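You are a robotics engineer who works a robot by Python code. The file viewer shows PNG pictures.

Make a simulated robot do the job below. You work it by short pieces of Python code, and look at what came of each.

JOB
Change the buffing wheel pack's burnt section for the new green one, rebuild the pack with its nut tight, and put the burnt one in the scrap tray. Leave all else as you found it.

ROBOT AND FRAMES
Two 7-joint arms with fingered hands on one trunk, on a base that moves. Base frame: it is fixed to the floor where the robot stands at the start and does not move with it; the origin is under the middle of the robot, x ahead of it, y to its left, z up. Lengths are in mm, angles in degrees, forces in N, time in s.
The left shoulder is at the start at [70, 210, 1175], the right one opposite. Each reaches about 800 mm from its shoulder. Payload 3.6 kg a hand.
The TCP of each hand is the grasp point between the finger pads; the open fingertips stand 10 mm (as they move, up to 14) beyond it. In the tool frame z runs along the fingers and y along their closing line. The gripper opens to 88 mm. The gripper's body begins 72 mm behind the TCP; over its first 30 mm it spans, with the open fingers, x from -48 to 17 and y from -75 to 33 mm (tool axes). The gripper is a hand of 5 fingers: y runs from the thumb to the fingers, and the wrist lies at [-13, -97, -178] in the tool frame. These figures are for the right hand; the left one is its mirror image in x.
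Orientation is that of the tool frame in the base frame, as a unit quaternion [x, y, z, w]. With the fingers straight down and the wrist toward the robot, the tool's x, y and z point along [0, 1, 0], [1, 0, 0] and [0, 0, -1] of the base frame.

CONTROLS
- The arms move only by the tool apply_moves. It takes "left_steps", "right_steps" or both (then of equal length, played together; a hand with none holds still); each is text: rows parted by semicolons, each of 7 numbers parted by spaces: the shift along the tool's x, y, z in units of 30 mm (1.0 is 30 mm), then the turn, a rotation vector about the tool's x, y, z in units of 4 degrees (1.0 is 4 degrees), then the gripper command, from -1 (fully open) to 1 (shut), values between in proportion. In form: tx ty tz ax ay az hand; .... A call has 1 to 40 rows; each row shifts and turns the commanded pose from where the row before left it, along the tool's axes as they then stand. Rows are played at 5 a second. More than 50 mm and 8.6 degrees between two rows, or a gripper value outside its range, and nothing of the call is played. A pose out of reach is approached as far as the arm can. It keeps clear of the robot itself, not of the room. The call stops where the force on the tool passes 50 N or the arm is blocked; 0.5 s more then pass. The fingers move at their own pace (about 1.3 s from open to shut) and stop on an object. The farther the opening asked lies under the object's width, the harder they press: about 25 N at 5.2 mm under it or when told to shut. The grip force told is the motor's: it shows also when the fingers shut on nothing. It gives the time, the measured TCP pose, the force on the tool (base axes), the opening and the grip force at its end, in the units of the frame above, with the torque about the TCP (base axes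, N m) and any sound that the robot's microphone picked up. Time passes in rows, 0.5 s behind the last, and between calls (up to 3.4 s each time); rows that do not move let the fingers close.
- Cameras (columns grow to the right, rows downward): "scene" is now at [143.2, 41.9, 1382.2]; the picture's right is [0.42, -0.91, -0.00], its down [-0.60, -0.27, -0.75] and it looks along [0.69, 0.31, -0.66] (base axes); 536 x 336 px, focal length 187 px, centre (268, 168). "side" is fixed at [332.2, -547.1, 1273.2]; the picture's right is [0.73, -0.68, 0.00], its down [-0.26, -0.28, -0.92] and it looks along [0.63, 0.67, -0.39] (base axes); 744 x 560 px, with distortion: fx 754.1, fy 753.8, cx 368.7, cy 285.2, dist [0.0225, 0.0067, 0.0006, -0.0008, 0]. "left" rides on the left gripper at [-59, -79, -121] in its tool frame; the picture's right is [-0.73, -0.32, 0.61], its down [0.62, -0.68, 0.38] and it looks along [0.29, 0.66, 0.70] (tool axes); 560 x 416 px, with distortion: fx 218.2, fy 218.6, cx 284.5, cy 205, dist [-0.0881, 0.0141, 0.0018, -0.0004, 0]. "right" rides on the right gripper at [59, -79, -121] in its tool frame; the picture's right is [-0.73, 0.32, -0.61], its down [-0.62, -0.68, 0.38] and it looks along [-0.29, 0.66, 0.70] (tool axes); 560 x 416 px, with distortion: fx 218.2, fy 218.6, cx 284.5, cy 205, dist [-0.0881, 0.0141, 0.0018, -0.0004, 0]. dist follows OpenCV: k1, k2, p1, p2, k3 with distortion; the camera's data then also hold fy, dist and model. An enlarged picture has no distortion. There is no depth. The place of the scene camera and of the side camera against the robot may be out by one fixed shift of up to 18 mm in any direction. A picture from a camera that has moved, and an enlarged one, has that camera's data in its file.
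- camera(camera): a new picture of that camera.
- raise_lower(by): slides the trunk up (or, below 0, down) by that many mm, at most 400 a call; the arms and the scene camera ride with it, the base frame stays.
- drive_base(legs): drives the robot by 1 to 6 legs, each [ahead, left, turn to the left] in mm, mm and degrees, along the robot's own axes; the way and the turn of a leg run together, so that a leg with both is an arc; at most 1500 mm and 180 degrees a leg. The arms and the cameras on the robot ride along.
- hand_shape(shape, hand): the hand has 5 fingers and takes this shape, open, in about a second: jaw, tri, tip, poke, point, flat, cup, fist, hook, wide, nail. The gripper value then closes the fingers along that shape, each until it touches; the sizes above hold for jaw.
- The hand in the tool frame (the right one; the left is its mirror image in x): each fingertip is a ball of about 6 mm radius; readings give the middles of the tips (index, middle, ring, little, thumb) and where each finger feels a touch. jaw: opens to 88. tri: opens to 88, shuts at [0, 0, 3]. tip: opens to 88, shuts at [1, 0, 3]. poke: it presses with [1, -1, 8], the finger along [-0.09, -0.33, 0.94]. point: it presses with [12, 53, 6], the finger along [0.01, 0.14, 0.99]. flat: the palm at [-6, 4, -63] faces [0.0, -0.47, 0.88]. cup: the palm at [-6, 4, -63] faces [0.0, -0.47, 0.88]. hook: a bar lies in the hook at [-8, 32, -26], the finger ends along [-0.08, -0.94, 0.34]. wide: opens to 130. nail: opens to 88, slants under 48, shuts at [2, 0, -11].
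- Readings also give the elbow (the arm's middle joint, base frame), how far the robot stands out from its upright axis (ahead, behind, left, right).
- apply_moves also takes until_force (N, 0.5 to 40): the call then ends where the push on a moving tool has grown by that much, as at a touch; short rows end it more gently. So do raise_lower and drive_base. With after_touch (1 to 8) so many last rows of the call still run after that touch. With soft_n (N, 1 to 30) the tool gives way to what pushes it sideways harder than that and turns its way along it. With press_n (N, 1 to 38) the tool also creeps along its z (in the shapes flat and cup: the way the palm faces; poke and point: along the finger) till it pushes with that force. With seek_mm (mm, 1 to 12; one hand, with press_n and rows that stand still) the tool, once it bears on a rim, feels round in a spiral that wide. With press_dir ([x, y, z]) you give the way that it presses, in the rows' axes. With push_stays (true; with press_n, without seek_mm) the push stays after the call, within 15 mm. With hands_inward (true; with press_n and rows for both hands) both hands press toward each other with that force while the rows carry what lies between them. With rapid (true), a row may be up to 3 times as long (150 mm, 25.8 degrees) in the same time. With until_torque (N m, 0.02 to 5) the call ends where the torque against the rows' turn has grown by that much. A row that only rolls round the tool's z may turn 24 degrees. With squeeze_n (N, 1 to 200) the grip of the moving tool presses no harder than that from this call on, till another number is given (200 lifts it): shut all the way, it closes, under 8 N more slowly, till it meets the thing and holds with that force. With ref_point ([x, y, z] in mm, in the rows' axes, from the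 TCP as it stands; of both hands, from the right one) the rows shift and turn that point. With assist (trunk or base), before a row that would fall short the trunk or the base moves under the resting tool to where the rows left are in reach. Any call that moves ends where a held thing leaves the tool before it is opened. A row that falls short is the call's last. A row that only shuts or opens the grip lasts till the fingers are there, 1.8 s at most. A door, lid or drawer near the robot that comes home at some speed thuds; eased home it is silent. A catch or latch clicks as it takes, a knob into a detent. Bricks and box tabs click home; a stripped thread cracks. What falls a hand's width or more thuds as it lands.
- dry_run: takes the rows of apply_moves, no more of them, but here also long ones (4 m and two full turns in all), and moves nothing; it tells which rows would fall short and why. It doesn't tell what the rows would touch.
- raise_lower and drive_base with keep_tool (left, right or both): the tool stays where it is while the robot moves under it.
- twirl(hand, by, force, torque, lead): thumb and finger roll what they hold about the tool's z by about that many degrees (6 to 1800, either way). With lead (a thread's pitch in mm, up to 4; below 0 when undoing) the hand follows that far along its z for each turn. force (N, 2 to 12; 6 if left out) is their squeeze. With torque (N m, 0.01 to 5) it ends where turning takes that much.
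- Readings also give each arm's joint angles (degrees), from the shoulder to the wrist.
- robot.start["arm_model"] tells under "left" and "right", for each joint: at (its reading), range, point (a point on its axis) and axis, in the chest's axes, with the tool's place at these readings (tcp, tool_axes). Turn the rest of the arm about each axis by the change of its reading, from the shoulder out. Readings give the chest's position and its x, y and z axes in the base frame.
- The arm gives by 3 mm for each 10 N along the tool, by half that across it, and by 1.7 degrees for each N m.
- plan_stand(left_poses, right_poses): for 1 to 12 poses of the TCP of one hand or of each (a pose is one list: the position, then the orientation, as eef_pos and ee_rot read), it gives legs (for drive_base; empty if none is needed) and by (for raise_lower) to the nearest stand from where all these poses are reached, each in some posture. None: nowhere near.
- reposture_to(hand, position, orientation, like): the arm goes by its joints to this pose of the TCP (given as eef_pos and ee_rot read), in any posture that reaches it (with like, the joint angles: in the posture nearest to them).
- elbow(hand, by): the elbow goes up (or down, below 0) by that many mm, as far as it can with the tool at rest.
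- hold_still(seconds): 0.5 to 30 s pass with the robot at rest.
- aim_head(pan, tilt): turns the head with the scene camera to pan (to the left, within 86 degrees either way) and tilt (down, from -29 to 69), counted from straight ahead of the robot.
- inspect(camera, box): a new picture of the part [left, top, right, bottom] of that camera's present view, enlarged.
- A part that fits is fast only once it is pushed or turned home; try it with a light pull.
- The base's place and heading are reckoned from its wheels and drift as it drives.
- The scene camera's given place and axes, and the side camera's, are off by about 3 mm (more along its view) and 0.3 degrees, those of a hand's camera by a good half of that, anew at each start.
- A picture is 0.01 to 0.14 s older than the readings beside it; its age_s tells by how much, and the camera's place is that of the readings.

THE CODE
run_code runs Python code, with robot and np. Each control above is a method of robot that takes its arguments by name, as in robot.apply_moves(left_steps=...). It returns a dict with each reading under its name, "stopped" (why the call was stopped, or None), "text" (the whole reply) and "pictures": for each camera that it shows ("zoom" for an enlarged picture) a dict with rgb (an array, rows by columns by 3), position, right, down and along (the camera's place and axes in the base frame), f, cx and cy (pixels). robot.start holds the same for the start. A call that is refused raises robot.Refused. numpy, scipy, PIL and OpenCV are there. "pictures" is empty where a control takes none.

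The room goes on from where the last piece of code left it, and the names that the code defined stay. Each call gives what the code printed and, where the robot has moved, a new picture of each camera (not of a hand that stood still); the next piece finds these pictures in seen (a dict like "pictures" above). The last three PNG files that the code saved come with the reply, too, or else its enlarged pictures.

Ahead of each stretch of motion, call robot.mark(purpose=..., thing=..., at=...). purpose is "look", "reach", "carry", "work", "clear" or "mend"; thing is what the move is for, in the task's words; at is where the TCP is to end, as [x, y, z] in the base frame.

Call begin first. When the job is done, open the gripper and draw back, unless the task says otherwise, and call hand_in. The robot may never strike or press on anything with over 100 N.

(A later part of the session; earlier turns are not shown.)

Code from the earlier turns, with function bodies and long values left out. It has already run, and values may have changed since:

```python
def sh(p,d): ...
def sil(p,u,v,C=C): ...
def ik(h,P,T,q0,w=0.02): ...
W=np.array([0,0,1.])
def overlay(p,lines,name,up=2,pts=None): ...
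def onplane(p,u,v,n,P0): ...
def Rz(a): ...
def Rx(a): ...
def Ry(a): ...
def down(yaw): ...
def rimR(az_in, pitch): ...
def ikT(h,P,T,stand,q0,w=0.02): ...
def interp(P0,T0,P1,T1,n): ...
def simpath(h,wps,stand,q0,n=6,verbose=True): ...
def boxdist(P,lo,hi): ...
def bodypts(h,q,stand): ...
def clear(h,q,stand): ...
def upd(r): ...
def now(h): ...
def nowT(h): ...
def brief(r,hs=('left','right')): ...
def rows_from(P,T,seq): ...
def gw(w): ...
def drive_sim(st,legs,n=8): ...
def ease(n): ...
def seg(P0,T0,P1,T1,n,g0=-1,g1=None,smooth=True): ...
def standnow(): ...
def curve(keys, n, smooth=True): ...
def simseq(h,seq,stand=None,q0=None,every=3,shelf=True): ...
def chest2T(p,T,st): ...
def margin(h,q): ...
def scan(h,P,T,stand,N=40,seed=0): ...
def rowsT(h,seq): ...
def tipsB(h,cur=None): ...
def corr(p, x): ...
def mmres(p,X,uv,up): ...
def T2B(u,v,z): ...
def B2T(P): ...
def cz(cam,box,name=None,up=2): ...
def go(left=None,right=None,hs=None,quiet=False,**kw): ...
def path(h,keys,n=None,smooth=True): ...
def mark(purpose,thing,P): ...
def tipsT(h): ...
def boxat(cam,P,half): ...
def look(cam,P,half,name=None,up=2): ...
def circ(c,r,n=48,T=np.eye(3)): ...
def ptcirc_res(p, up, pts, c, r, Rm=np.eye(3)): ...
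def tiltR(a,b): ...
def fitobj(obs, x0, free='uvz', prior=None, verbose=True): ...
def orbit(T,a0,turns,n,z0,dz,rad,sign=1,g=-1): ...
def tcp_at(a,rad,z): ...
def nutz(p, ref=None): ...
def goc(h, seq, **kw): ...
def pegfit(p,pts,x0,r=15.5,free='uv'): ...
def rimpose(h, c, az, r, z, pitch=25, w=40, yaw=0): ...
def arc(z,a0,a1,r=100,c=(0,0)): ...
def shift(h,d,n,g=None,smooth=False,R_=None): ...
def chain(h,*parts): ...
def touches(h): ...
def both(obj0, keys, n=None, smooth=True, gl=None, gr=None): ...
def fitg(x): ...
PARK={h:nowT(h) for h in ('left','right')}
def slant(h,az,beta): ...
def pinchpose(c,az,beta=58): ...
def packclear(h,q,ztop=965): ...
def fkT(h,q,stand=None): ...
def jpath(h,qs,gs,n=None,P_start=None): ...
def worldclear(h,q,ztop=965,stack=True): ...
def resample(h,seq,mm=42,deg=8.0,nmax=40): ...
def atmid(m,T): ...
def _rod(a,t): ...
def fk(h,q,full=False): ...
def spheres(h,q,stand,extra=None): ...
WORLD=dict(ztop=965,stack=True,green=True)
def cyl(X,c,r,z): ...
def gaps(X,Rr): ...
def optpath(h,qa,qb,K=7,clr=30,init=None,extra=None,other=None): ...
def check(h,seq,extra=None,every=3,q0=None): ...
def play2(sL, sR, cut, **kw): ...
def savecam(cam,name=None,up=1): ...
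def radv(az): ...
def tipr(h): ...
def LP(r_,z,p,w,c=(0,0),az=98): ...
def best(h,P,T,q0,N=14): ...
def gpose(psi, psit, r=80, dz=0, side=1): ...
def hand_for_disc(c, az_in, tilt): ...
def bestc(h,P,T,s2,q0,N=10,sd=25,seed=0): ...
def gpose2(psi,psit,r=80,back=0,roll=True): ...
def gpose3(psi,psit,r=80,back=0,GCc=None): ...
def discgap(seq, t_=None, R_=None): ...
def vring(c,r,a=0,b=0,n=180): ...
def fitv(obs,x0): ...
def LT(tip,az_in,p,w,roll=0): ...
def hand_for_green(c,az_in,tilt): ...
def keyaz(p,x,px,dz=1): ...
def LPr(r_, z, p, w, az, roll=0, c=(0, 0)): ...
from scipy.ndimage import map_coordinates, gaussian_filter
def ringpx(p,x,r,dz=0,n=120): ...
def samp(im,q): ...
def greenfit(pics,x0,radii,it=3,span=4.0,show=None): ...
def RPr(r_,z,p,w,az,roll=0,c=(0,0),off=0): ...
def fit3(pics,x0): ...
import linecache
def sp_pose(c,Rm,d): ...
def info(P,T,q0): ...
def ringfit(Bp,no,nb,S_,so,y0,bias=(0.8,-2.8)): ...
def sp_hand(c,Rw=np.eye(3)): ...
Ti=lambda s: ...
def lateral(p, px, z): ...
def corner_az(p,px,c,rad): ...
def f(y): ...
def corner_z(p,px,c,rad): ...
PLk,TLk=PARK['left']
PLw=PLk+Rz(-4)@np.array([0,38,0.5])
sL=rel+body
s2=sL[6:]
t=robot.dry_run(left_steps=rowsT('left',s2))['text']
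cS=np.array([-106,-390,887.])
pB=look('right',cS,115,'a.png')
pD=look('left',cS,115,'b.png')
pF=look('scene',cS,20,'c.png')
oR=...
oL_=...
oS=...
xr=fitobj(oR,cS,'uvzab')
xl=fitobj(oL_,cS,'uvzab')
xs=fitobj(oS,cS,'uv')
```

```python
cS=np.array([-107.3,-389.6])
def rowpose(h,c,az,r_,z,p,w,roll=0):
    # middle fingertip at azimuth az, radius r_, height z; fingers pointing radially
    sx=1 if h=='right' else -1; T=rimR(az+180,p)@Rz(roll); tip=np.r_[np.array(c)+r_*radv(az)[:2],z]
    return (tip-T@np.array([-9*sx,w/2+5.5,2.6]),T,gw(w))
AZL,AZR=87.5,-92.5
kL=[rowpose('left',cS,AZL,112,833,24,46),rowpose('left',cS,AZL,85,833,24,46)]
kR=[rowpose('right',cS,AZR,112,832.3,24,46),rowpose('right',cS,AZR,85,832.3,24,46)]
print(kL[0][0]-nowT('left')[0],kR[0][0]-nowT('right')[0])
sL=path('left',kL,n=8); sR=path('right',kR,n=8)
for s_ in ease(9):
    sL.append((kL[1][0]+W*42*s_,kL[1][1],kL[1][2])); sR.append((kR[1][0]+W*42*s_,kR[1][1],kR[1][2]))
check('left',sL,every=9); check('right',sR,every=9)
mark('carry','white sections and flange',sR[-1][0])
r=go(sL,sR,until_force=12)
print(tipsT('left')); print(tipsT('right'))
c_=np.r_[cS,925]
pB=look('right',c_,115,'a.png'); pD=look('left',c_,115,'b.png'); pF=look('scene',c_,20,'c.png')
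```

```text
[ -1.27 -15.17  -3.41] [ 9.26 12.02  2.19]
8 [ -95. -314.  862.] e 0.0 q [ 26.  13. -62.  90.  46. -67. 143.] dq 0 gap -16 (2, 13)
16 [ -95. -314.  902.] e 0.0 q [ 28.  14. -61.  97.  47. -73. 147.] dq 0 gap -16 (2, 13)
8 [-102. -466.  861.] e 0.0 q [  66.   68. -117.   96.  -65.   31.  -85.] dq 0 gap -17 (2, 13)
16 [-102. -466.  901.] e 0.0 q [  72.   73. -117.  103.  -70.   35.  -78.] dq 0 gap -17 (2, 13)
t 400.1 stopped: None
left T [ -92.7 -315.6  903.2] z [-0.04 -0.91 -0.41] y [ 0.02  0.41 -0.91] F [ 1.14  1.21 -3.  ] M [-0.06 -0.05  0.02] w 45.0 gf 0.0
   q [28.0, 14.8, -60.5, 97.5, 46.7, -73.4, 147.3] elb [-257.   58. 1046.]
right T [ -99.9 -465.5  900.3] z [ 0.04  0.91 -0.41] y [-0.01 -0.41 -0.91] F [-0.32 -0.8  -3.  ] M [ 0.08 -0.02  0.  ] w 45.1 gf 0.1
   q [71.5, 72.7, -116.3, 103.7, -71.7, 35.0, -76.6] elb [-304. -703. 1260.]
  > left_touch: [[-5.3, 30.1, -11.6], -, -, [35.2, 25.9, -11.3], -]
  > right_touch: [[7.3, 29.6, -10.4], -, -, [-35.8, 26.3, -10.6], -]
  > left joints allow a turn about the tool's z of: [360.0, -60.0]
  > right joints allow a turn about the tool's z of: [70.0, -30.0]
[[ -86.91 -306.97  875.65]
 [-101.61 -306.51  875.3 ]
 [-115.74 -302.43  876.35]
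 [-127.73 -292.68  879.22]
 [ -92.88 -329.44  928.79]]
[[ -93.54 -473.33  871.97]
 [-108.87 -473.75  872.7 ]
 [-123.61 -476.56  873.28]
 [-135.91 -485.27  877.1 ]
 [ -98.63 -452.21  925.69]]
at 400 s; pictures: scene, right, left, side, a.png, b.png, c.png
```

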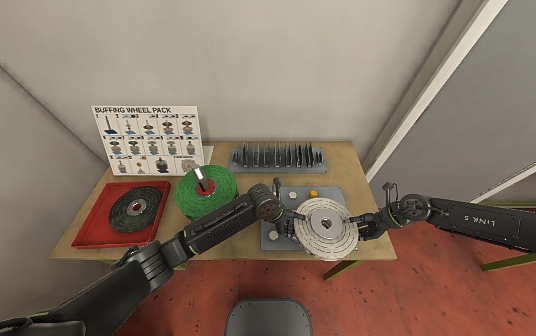

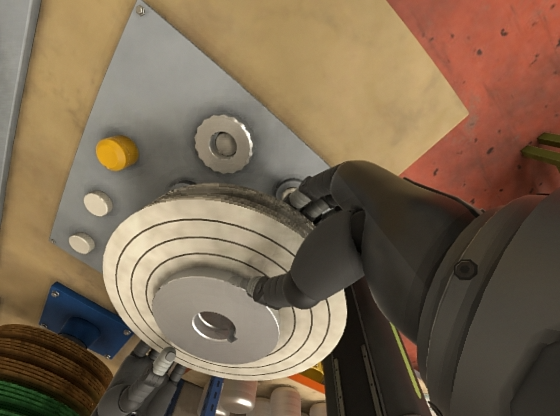

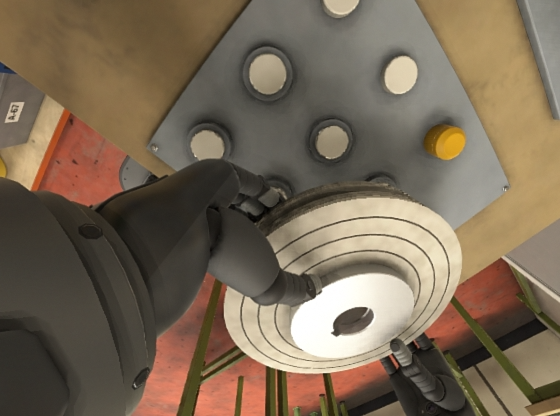

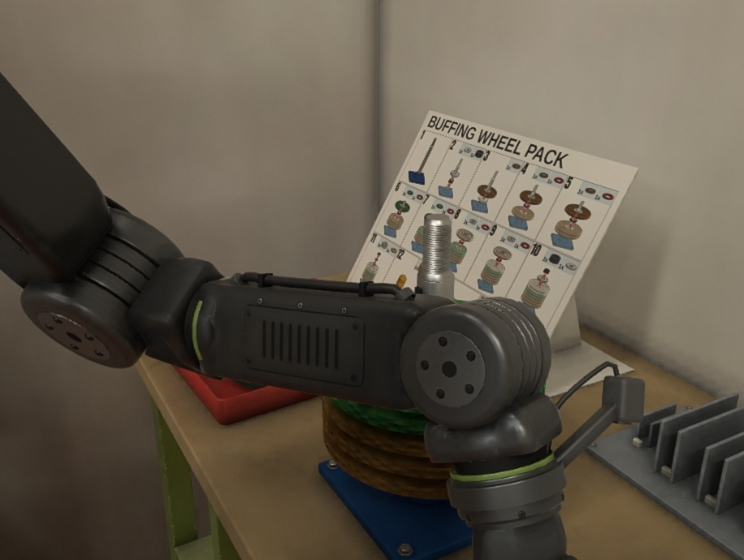

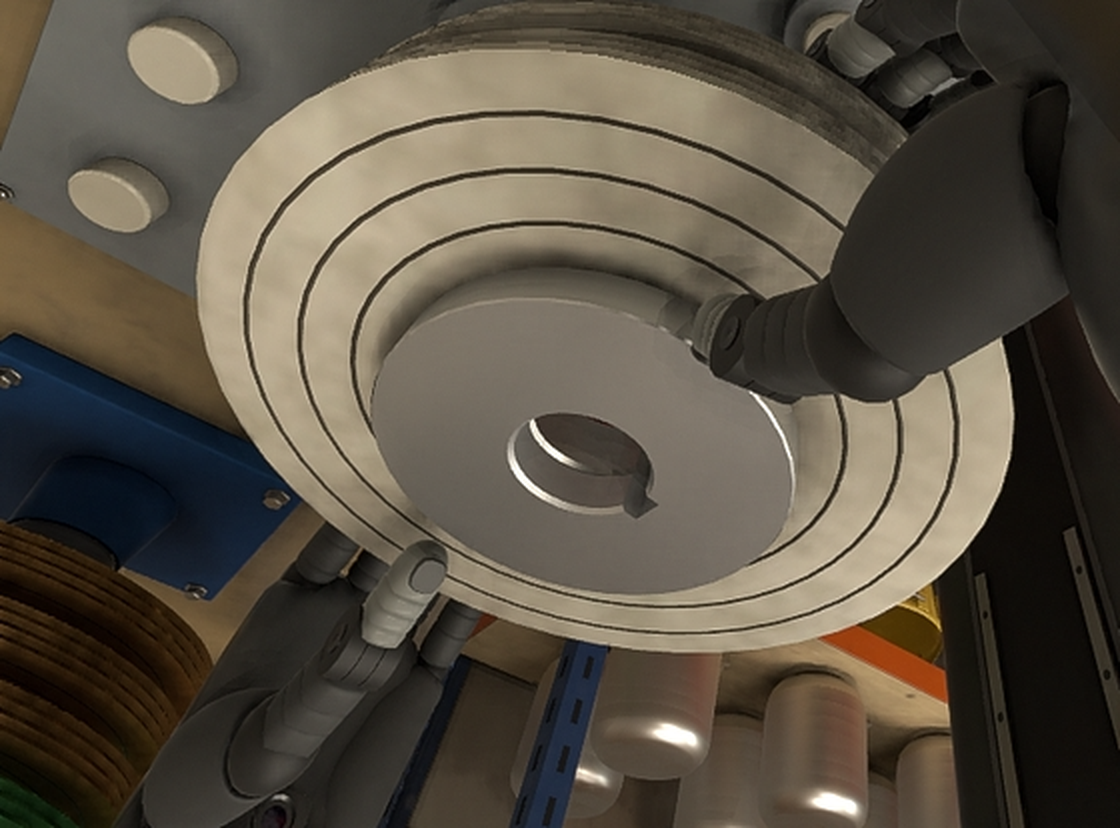

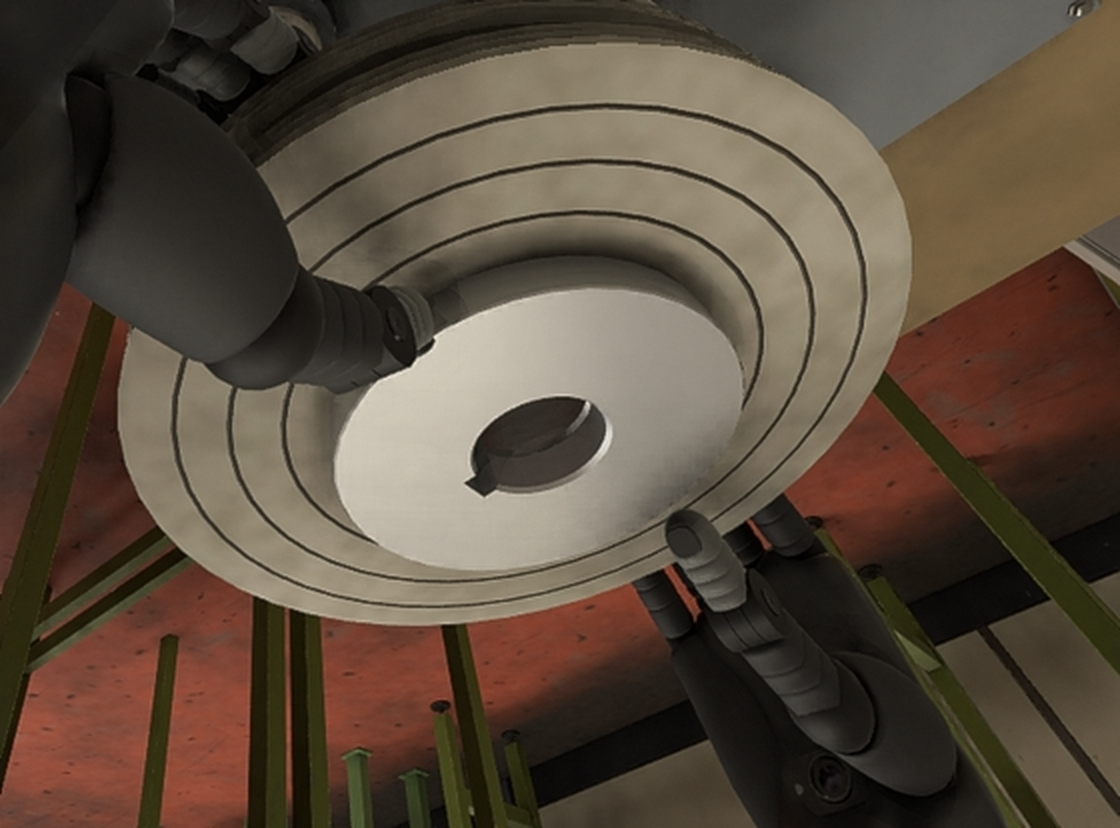

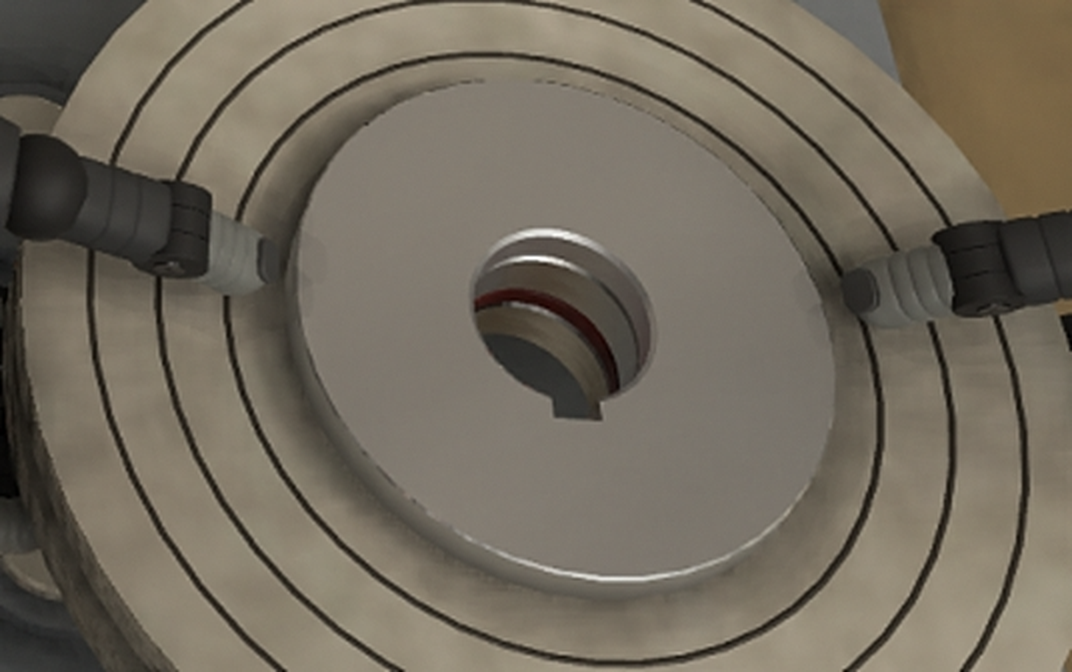

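```python
oR=[(pB,2,[(372,410),(390,352),(450,310),(530,297),(620,312),(780,425),(795,490),(775,545),(710,586),(630,593),(530,570),(440,515),(385,455)],49.7,0),(pB,2,[(196,280),(215,195),(280,115),(380,63),(500,48),(640,65),(780,125),(1012,400),(1005,490),(950,575),(860,628),(740,652),(600,644),(480,612),(340,535),(250,430),(210,350)],100,-12.2)]
oL_=[(pD,2,[(335,470),(350,410),(470,312),(580,288),(660,297),(720,335),(743,395),(720,460),(650,522),(560,560),(470,570),(390,552),(348,515)],49.7,0),(pD,2,[(118,400),(135,485),(200,565),(300,612),(420,625),(560,605),(700,545),(820,455),(895,345),(912,240),(880,150),(800,82),(690,47),(560,46),(440,73),(320,128)],100,-12.2)]
xr=fitobj(oR,c_,'uvzab'); xl=fitobj(oL_,c_,'uvzab')
print(keyaz(pB,xr,(638,518),0),keyaz(pB,xr,(658,505),0),keyaz(pD,xl,(465,484),0),keyaz(pD,xl,(484,498),0))
x=(xr+xl)/2; Rm=tiltR(x[3],x[4])
obj=(x[:3]-44.2*Rm[:,2],Rm); print(obj[0])
WORLD.update(stack=False,ztop=971)
keys=[([-100,-350,990],Rz(0)),([-80,-225,1095],Rz(0)),([-35,-80,1112],Rz(3)),([0,-4,1108],Rz(4.5)),([0.3,0,1096],Rz(4.5))]
sL,sR=both(obj,keys,n=32)
check('left',sL,every=3); check('right',sR,every=6)
print(robot.dry_run(left_steps=rowsT('left',sL),right_steps=rowsT('right',sR))['text'][:300])
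```

```text
fit [-103.73 -391.16  926.94    0.82    4.09] rms 0.99
fit [-104.67 -391.9   923.43    1.21    3.48] rms 0.47
(167.1, 20.5) (-171.1, 20.6) (164.7, 20.7) (-172.2, 21.0)
[-107.12 -390.75  881.09]
2 [ -92. -309.  932.] e 0.0 q [ 29.  16. -59. 102.  48. -77. 149.] dq 2 gap 48 (2, 13)
5 [ -89. -290.  984.] e 0.0 q [ 34.  20. -59. 111.  52. -80. 155.] dq 2 gap 99 (2, 14)
8 [ -85. -264. 1028.] e 0.0 q [ 42.  27. -61. 117.  59. -80. 159.] dq 2 gap 105 (0, 18)
11 [ -80. -225. 1071.] e 0.0 q [ 49.  35. -60. 122.  69. -80. 160.] dq 3 gap 110 (0, 18)
14 [ -73. -179. 1105.] e 0.0 q [ 53.  43. -56. 125.  79. -80. 157.] dq 3 gap 94 (1, 18)
17 [ -63. -131. 1120.] e 0.0 q [ 53.  51. -52. 124.  86. -80. 150.] dq 2 gap 65 (1, 18)
20 [ -50.  -79. 1129.] e 0.0 q [ 51.  59. -48. 121.  92. -80. 142.] dq 2 gap 35 (1, 16)
23 [ -33.  -25. 1133.] e 0.0 q [ 50.  65. -46. 116.  98. -80. 133.] dq 3 gap 8 (1, 13)
26 [ -11.   30. 1133.] e 0.0 q [ 54.  69. -49. 107. 103. -80. 122.] dq 3 gap 21 (1, 13)
29 [   7.   72. 1130.] e 0.0 q [ 59.  71. -56.  98. 107. -80. 114.] dq 1 gap 62 (1, 13)
31 [   7.   76. 1118.] e 0.0 q [ 58.  71. -56.  97. 106. -79. 112.] dq 0 gap 65 (1, 13)
5 [ -96. -440.  982.] e 0.0 q [  81.   79. -113.  117.  -81.   43.  -62.] dq 3 gap 98 (2, 14)
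11 [ -87. -375. 1070.] e 0.0 q [  91.   76. -107.  128.  -85.   52.  -42.] dq 3 gap 186 (2, 14)
17 [ -69. -281. 1120.] e 0.0 q [  96.   58. -103.  128.  -86.   54.  -22.] dq 3 gap 222 (0, 13)
23 [ -34. -175. 1133.] e 0.0 q [  96.   36. -100.  114.  -85.   54.  -14.] dq 3 gap 145 (0, 13)
29 [  12.  -77. 1129.] e 0.0 q [ 93.  16. -98.  92. -82.  55. -19.] dq 2 gap 68 (1, 13)
31 [  12.  -74. 1117.] e 0.0 q [ 92.  15. -98.  91. -83.  54. -19.] dq 0 gap 64 (1, 13)
every row is in reach
left fingertips at the last pose, as now bent (base frame): [[820.0, -65.0, 1092.0], [806.0, -63.0, 1090.0], [793.0, -56.0, 1091.0], [782.0, -44.0, 1093.0], [807.0, -85.0, 1145.0]]
right fingertips at the last pose, as now bent (base frame): [[787.0, -230.0, 1090.0], [772.0, -2
at 400 s; pictures: scene, side
```

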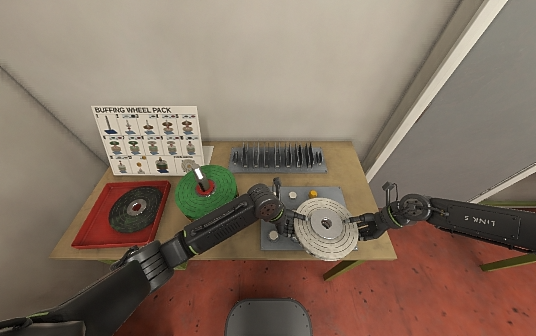

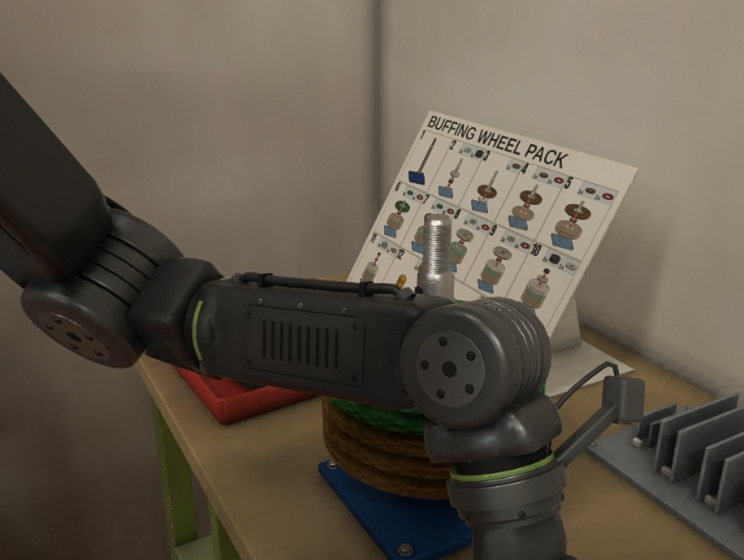

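```python
keys=[([-104,-352,990],Rz(-2)),([-88,-228,1098],Rz(-4)),([-48,-82,1117],Rz(-1)),([-3,-6,1110],Rz(2.5)),([0.3,0,1095],Rz(3))]
sL,sR=both(obj,keys,n=32)
check('left',sL,every=8)
t=robot.dry_run(left_steps=rowsT('left',sL),right_steps=rowsT('right',sR))['text']; assert t.startswith('every'),t
mark('carry','white sections and flange',sR[-1][0])
r=go(sL,sR)
print(tipsT('left')); print(tipsT('right'))
c_=np.array([0,0,1139.])
pB=look('right',c_,115,'a.png'); pD=look('left',c_,115,'b.png'); pF=look('scene',c_,40,'c.png')
```

```text
7 [ -88. -275. 1016.] e 0.0 q [ 40.  25. -61. 115.  58. -80. 156.] dq 2 gap 103 (1, 7)
15 [ -72. -163. 1117.] e 0.0 q [ 55.  46. -56. 123.  85. -80. 151.] dq 2 gap 84 (1, 18)
23 [ -39.  -21. 1138.] e 0.0 q [ 55.  66. -50. 115. 101. -80. 128.] dq 3 gap 14 (1, 13)
31 [   9.   76. 1117.] e 0.0 q [ 62.  71. -61.  96. 108. -78. 110.] dq 0 gap 65 (1, 13)
t 407.3 stopped: None
left T [  10.4   77.4 1117.9] z [ 0.03 -0.92 -0.39] y [ 0.06  0.39 -0.92] F [-0.24  0.56 -2.8 ] M [-0.07 -0.01 -0.04] w 44.8 gf 0.1
   q [70.3, 72.2, -71.5, 96.3, 110.6, -75.7, 108.7] elb [-298.  289. 1278.]
right T [  11.8  -72.1 1116. ] z [ 0.02  0.91 -0.42] y [ 0.06 -0.42 -0.9 ] F [ 0.29 -1.17 -2.4 ] M [ 0.09 -0.05  0.01] w 44.3 gf 0.1
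   q [91.9, 15.4, -97.7, 92.4, -84.7, 54.6, -16.1] elb [-107. -471. 1319.]
  > left_touch: [[-6.3, 28.9, -12.6], -, -, [35.0, 27.5, -10.8], -]
  > right_touch: [[6.5, 29.3, -12.1], -, -, [-35.9, 27.1, -11.2], -]
  > left joints allow a turn about the tool's z of: [60.0, -10.0]
  > right joints allow a turn about the tool's z of: [360.0, -70.0]
[[  17.61   85.84 1090.61]
 [   2.97   85.61 1089.29]
 [ -11.38   89.04 1089.34]
 [ -24.43   98.56 1090.76]
 [   9.18   64.07 1143.71]]
[[  18.76  -80.34 1089.72]
 [   4.95  -81.28 1088.08]
 [  -9.62  -84.86 1087.83]
 [ -21.86  -94.73 1089.57]
 [  10.82  -58.35 1141.16]]
at 407 s; pictures: scene, right, left, side, a.png, b.png, c.png
```

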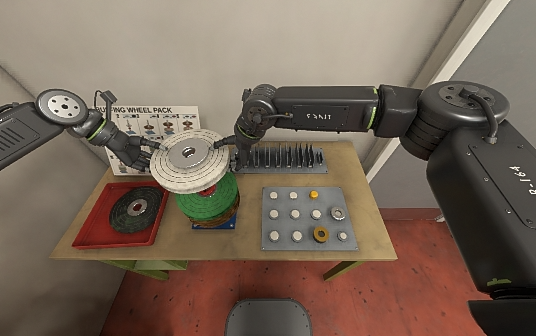

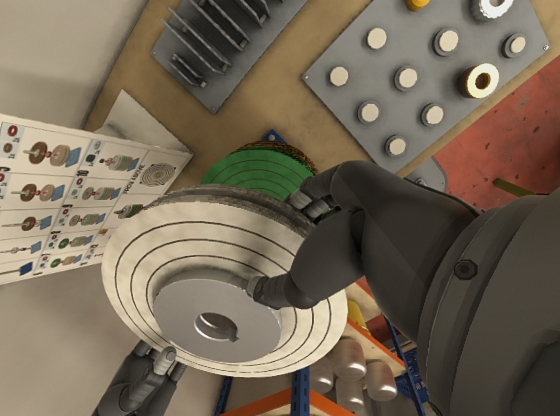

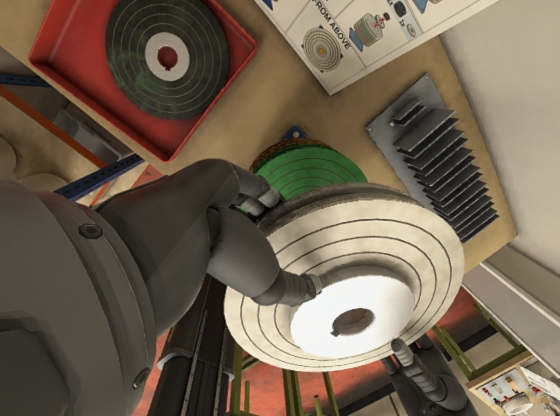

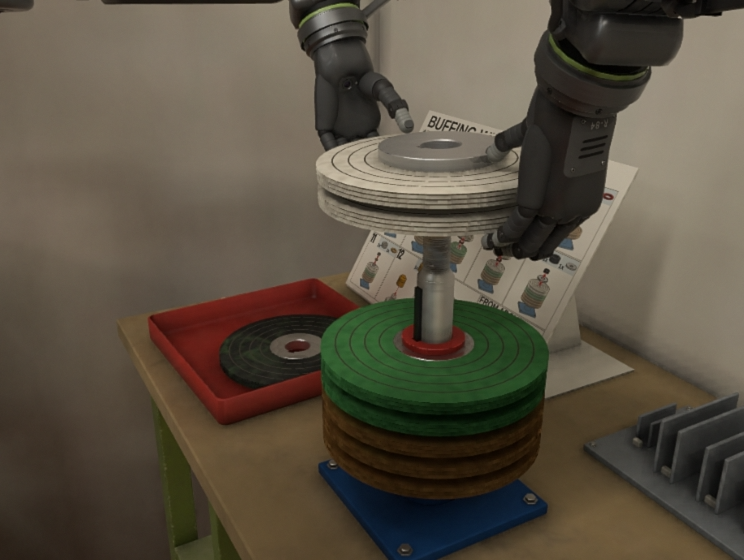

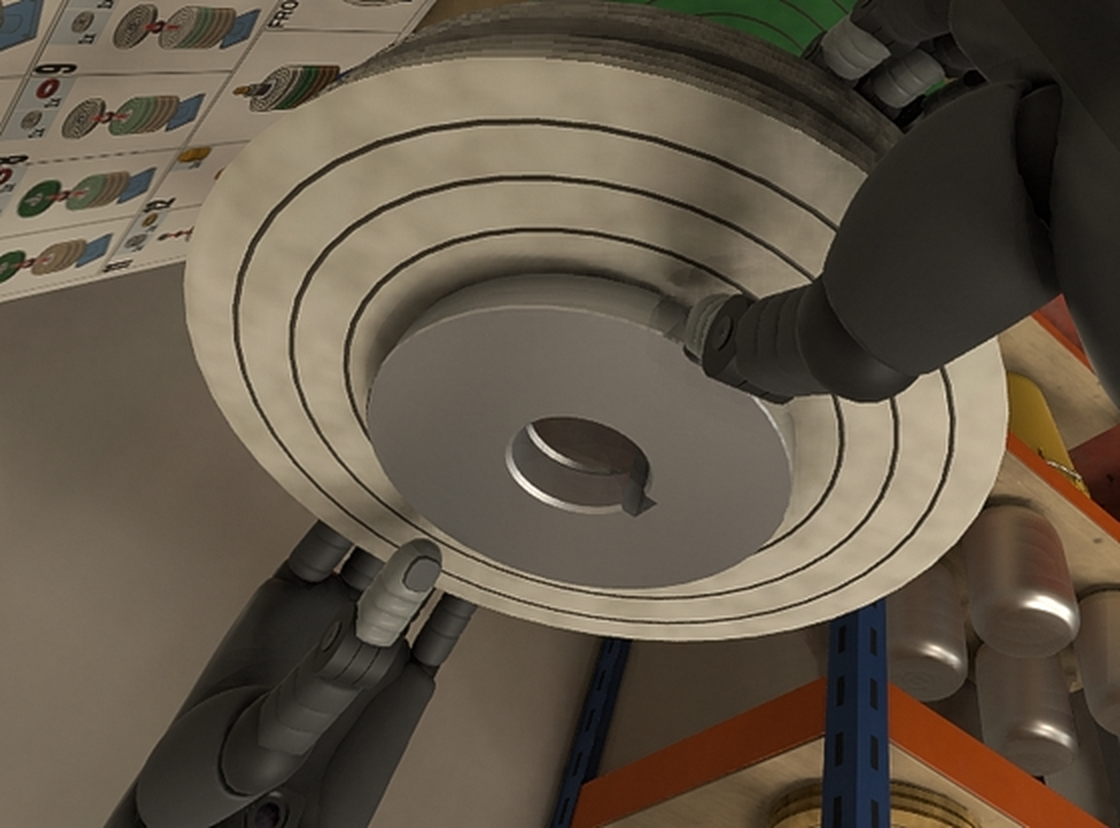

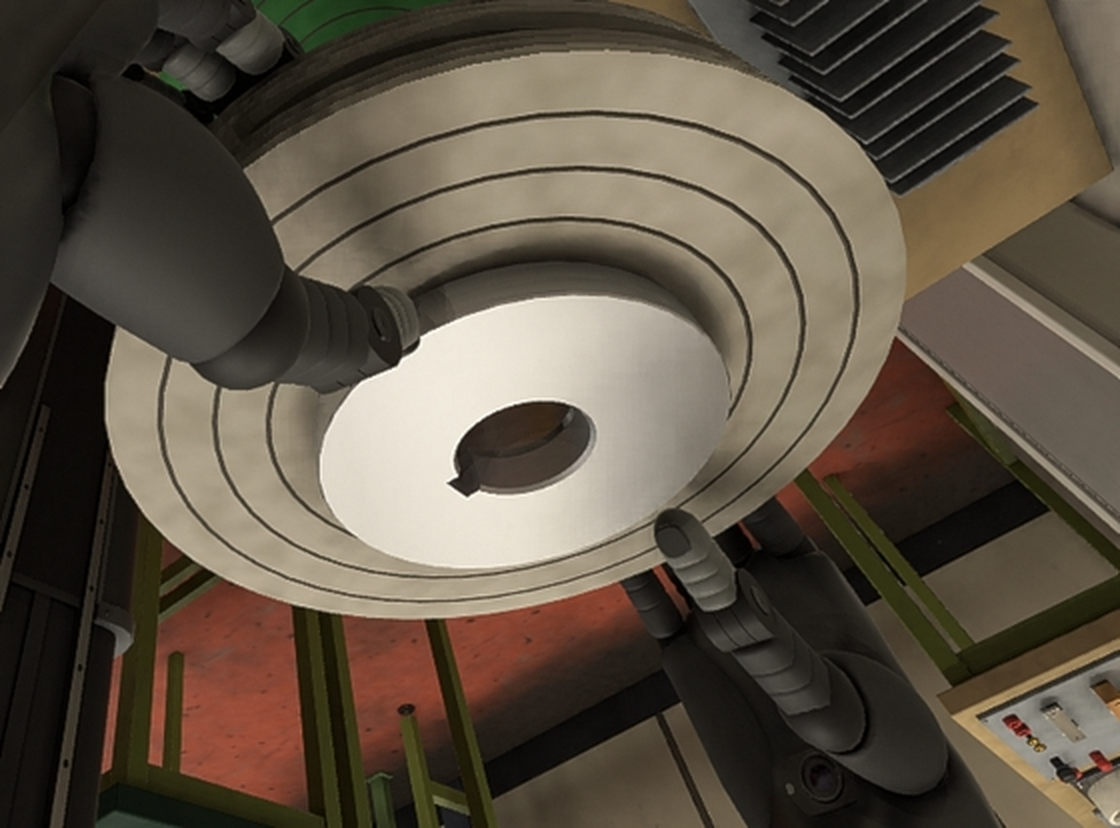

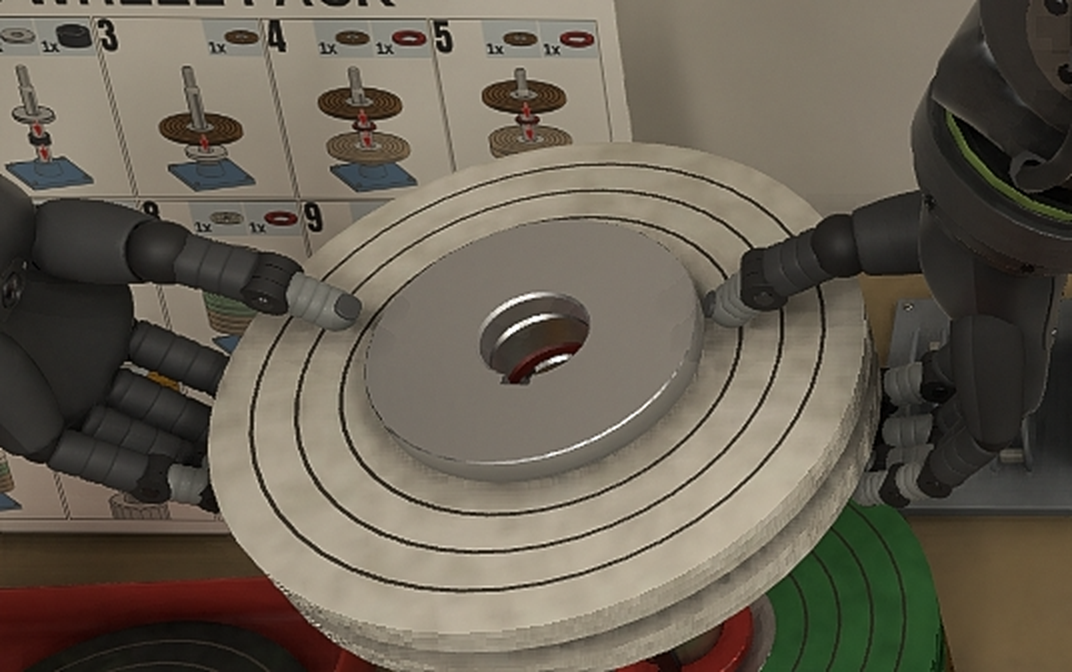

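```python
def whitefit(p,x0,radii=(61.6,74.4,87.2),it=5,span=4.5):
    x=np.array(x0,float); im=gaussian_filter(p['rgb'].astype(float).mean(2),0.7)
    for k in range(it):
        obs=[]; s=np.linspace(-span,span,41)
        for r_ in radii:
            Qs=np.stack([ringpx(p,x,r_+d,0) for d in s],1); v=samp(im,Qs); pts=[]
            for i in range(len(v)):
                w=v[i]
                if np.isnan(w).any(): continue
                e=min(w[:3].mean(),w[-3:].mean())
                if e>105 and w.min()<0.8*e and abs(w[:3].mean()-w[-3:].mean())<0.2*e:
                    d=np.maximum(0,(w.min()+e)/2-w); pts.append((Qs[i]*d[:,None]).sum(0)/d.sum())
            if len(pts)>5: obs.append((p,1,np.array(pts)[::2],r_,0))
        x=fitobj(obs,x,'uvzab',verbose=False); span=max(2.5,span*0.8)
    Rm=tiltR(x[3],x[4]); res=np.concatenate([ptcirc_res(a[0],1,a[2],x[:3],a[3],Rm) for a in obs])
    print(len(res),np.round(x,1),round(float(np.sqrt(np.mean(res**2))),2)); return x
oR=[(pB,2,[(367,415),(388,358),(450,317),(530,305),(620,320),(778,430),(792,490),(772,542),(705,580),(625,587),(525,565),(435,515),(380,458)],49.7,0),(pB,2,[(184,285),(205,200),(270,122),(375,72),(500,56),(640,73),(780,135),(1007,400),(1000,485),(945,568),(855,618),(735,639),(600,634),(480,605),(335,532),(243,432),(200,350)],100,-12.2)]
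oL_=[(pD,2,[(319,470),(336,412),(455,318),(565,295),(645,303),(705,340),(729,398),(707,460),(637,522),(545,558),(455,568),(375,550),(333,515)],49.7,0),(pD,2,[(105,400),(122,485),(190,562),(290,606),(410,619),(550,601),(690,545),(812,455),(888,350),(906,245),(873,155),(793,88),(680,54),(550,53),(430,80),(310,133)],100,-12.2)]
xr=fitobj(oR,c_,'uvzab'); xl=fitobj(oL_,c_,'uvzab')
wr=whitefit(pB,xr-[0,0,11,0,0]); wl=whitefit(pD,xl-[0,0,11,0,0]); ws_=whitefit(pF,(xr+xl)/2+[2.5,0.5,-11,0,0])
print(keyaz(pB,xr,(636,516),0),keyaz(pB,xr,(656,504),0),keyaz(pD,xl,(447,484),0),keyaz(pD,xl,(466,497),0))
pS=look('side',(0,0,1090),115,'a.png',up=1.5); pK=look('scene',c_,14,'b.png')
```

```text
fit [   1.63    1.92 1140.84   -1.02   -1.09] rms 1.01
fit [   0.88    0.94 1138.6     0.21   -1.57] rms 0.58
126 [   1.3    2.9 1129.3   -0.3   -1.7] 0.2
127 [   0.6   -0.2 1127.1   -0.4   -1.8] 0.21
145 [   2.5    2.4 1129.7   -0.5   -1.7] 0.21
(171.1, 20.1) (-167.3, 20.5) (164.8, 20.9) (-172.8, 20.6)
at 407 s; pictures: a.png, b.png
```

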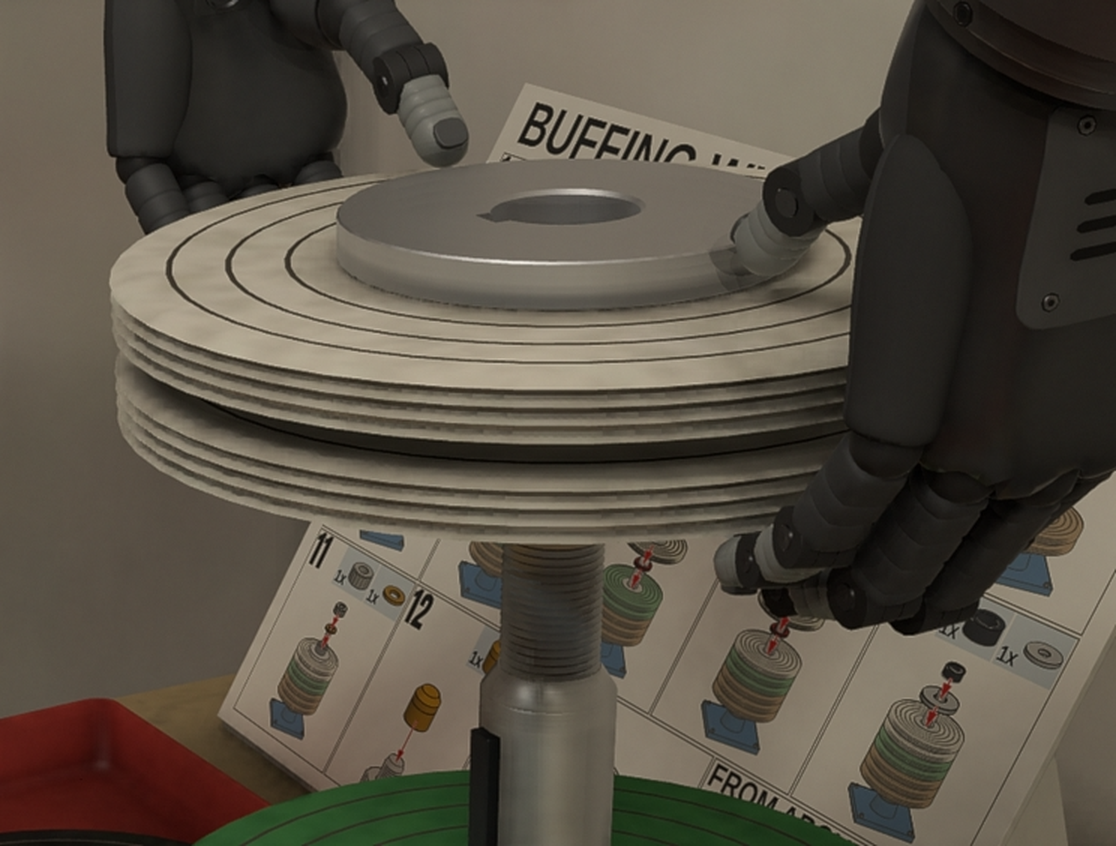

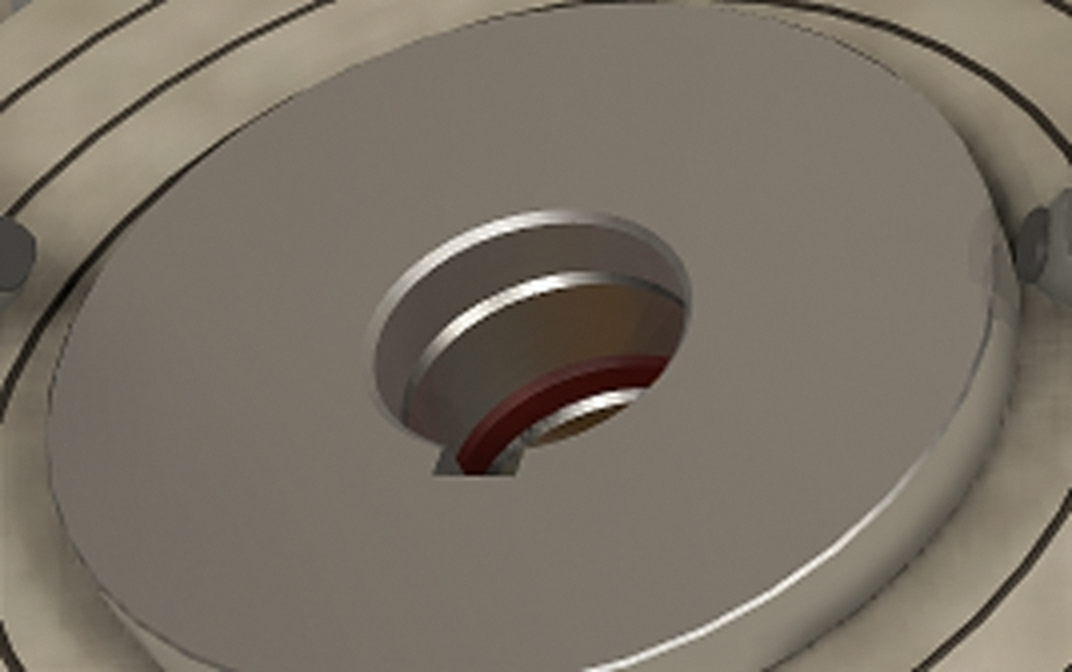

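```python
obj=(np.array([2.0,1.2,1094.5]),tiltR(-0.4,-1.7))
sL,sR=both(obj,[([0.3,0,1087],Rz(0.6)),([0.3,0,1036],Rz(0.6))],n=13)
mark('carry','white sections and flange',sR[-1][0])
r=go(sL,sR)
c_=np.array([0,0,1080.])
pB=look('right',c_,115,'a.png'); pD=look('left',c_,115); pF=look('scene',c_,40); pK=look('scene',c_,14,'b.png'); pS=look('side',(0,0,1040),115,'c.png',up=1.5)
x0=[0.5,0,1070,0,0]
wr=whitefit(pB,x0); wl=whitefit(pD,x0); ws_=whitefit(pF,np.array(x0)+[2,0.5,0,0,0])
```

```text
t 410.6 stopped: None
left T [   8.6   77.5 1058.8] z [ 0.04 -0.91 -0.4 ] y [ 0.03  0.4  -0.91] F [-0.07 -0.12 -2.5 ] M [-0.03  0.    0.  ] w 44.9 gf 0.0
   q [64.0, 70.4, -73.8, 93.9, 108.3, -69.7, 106.3] elb [-291.  284. 1263.]
right T [   9.5  -72.4 1057.3] z [-0.    0.91 -0.42] y [ 0.04 -0.42 -0.91] F [ 0.56 -0.17 -3.2 ] M [0.05 0.   0.01] w 44.5 gf 0.0
   q [85.5, 14.4, -101.0, 89.2, -87.4, 49.8, -19.1] elb [-110. -464. 1285.]
  > left_touch: [[-5.2, 28.4, -11.7], -, -, [34.9, 27.1, -11.5], -]
  > right_touch: [[5.6, 30.4, -11.4], -, -, [-34.3, 27.0, -11.9], -]
  > left joints allow a turn about the tool's z of: [60.0, -30.0]
  > right joints allow a turn about the tool's z of: [290.0, -60.0]
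122 [  -0.6    2.7 1071.6    0.4    1.2] 0.2
127 [  -1.4   -0.5 1068.8    0.2    1. ] 0.2
150 [   1.1    1.6 1070.5    0.1    1. ] 0.21
at 411 s; pictures: scene, right, left, side, a.png, b.png, c.png
```

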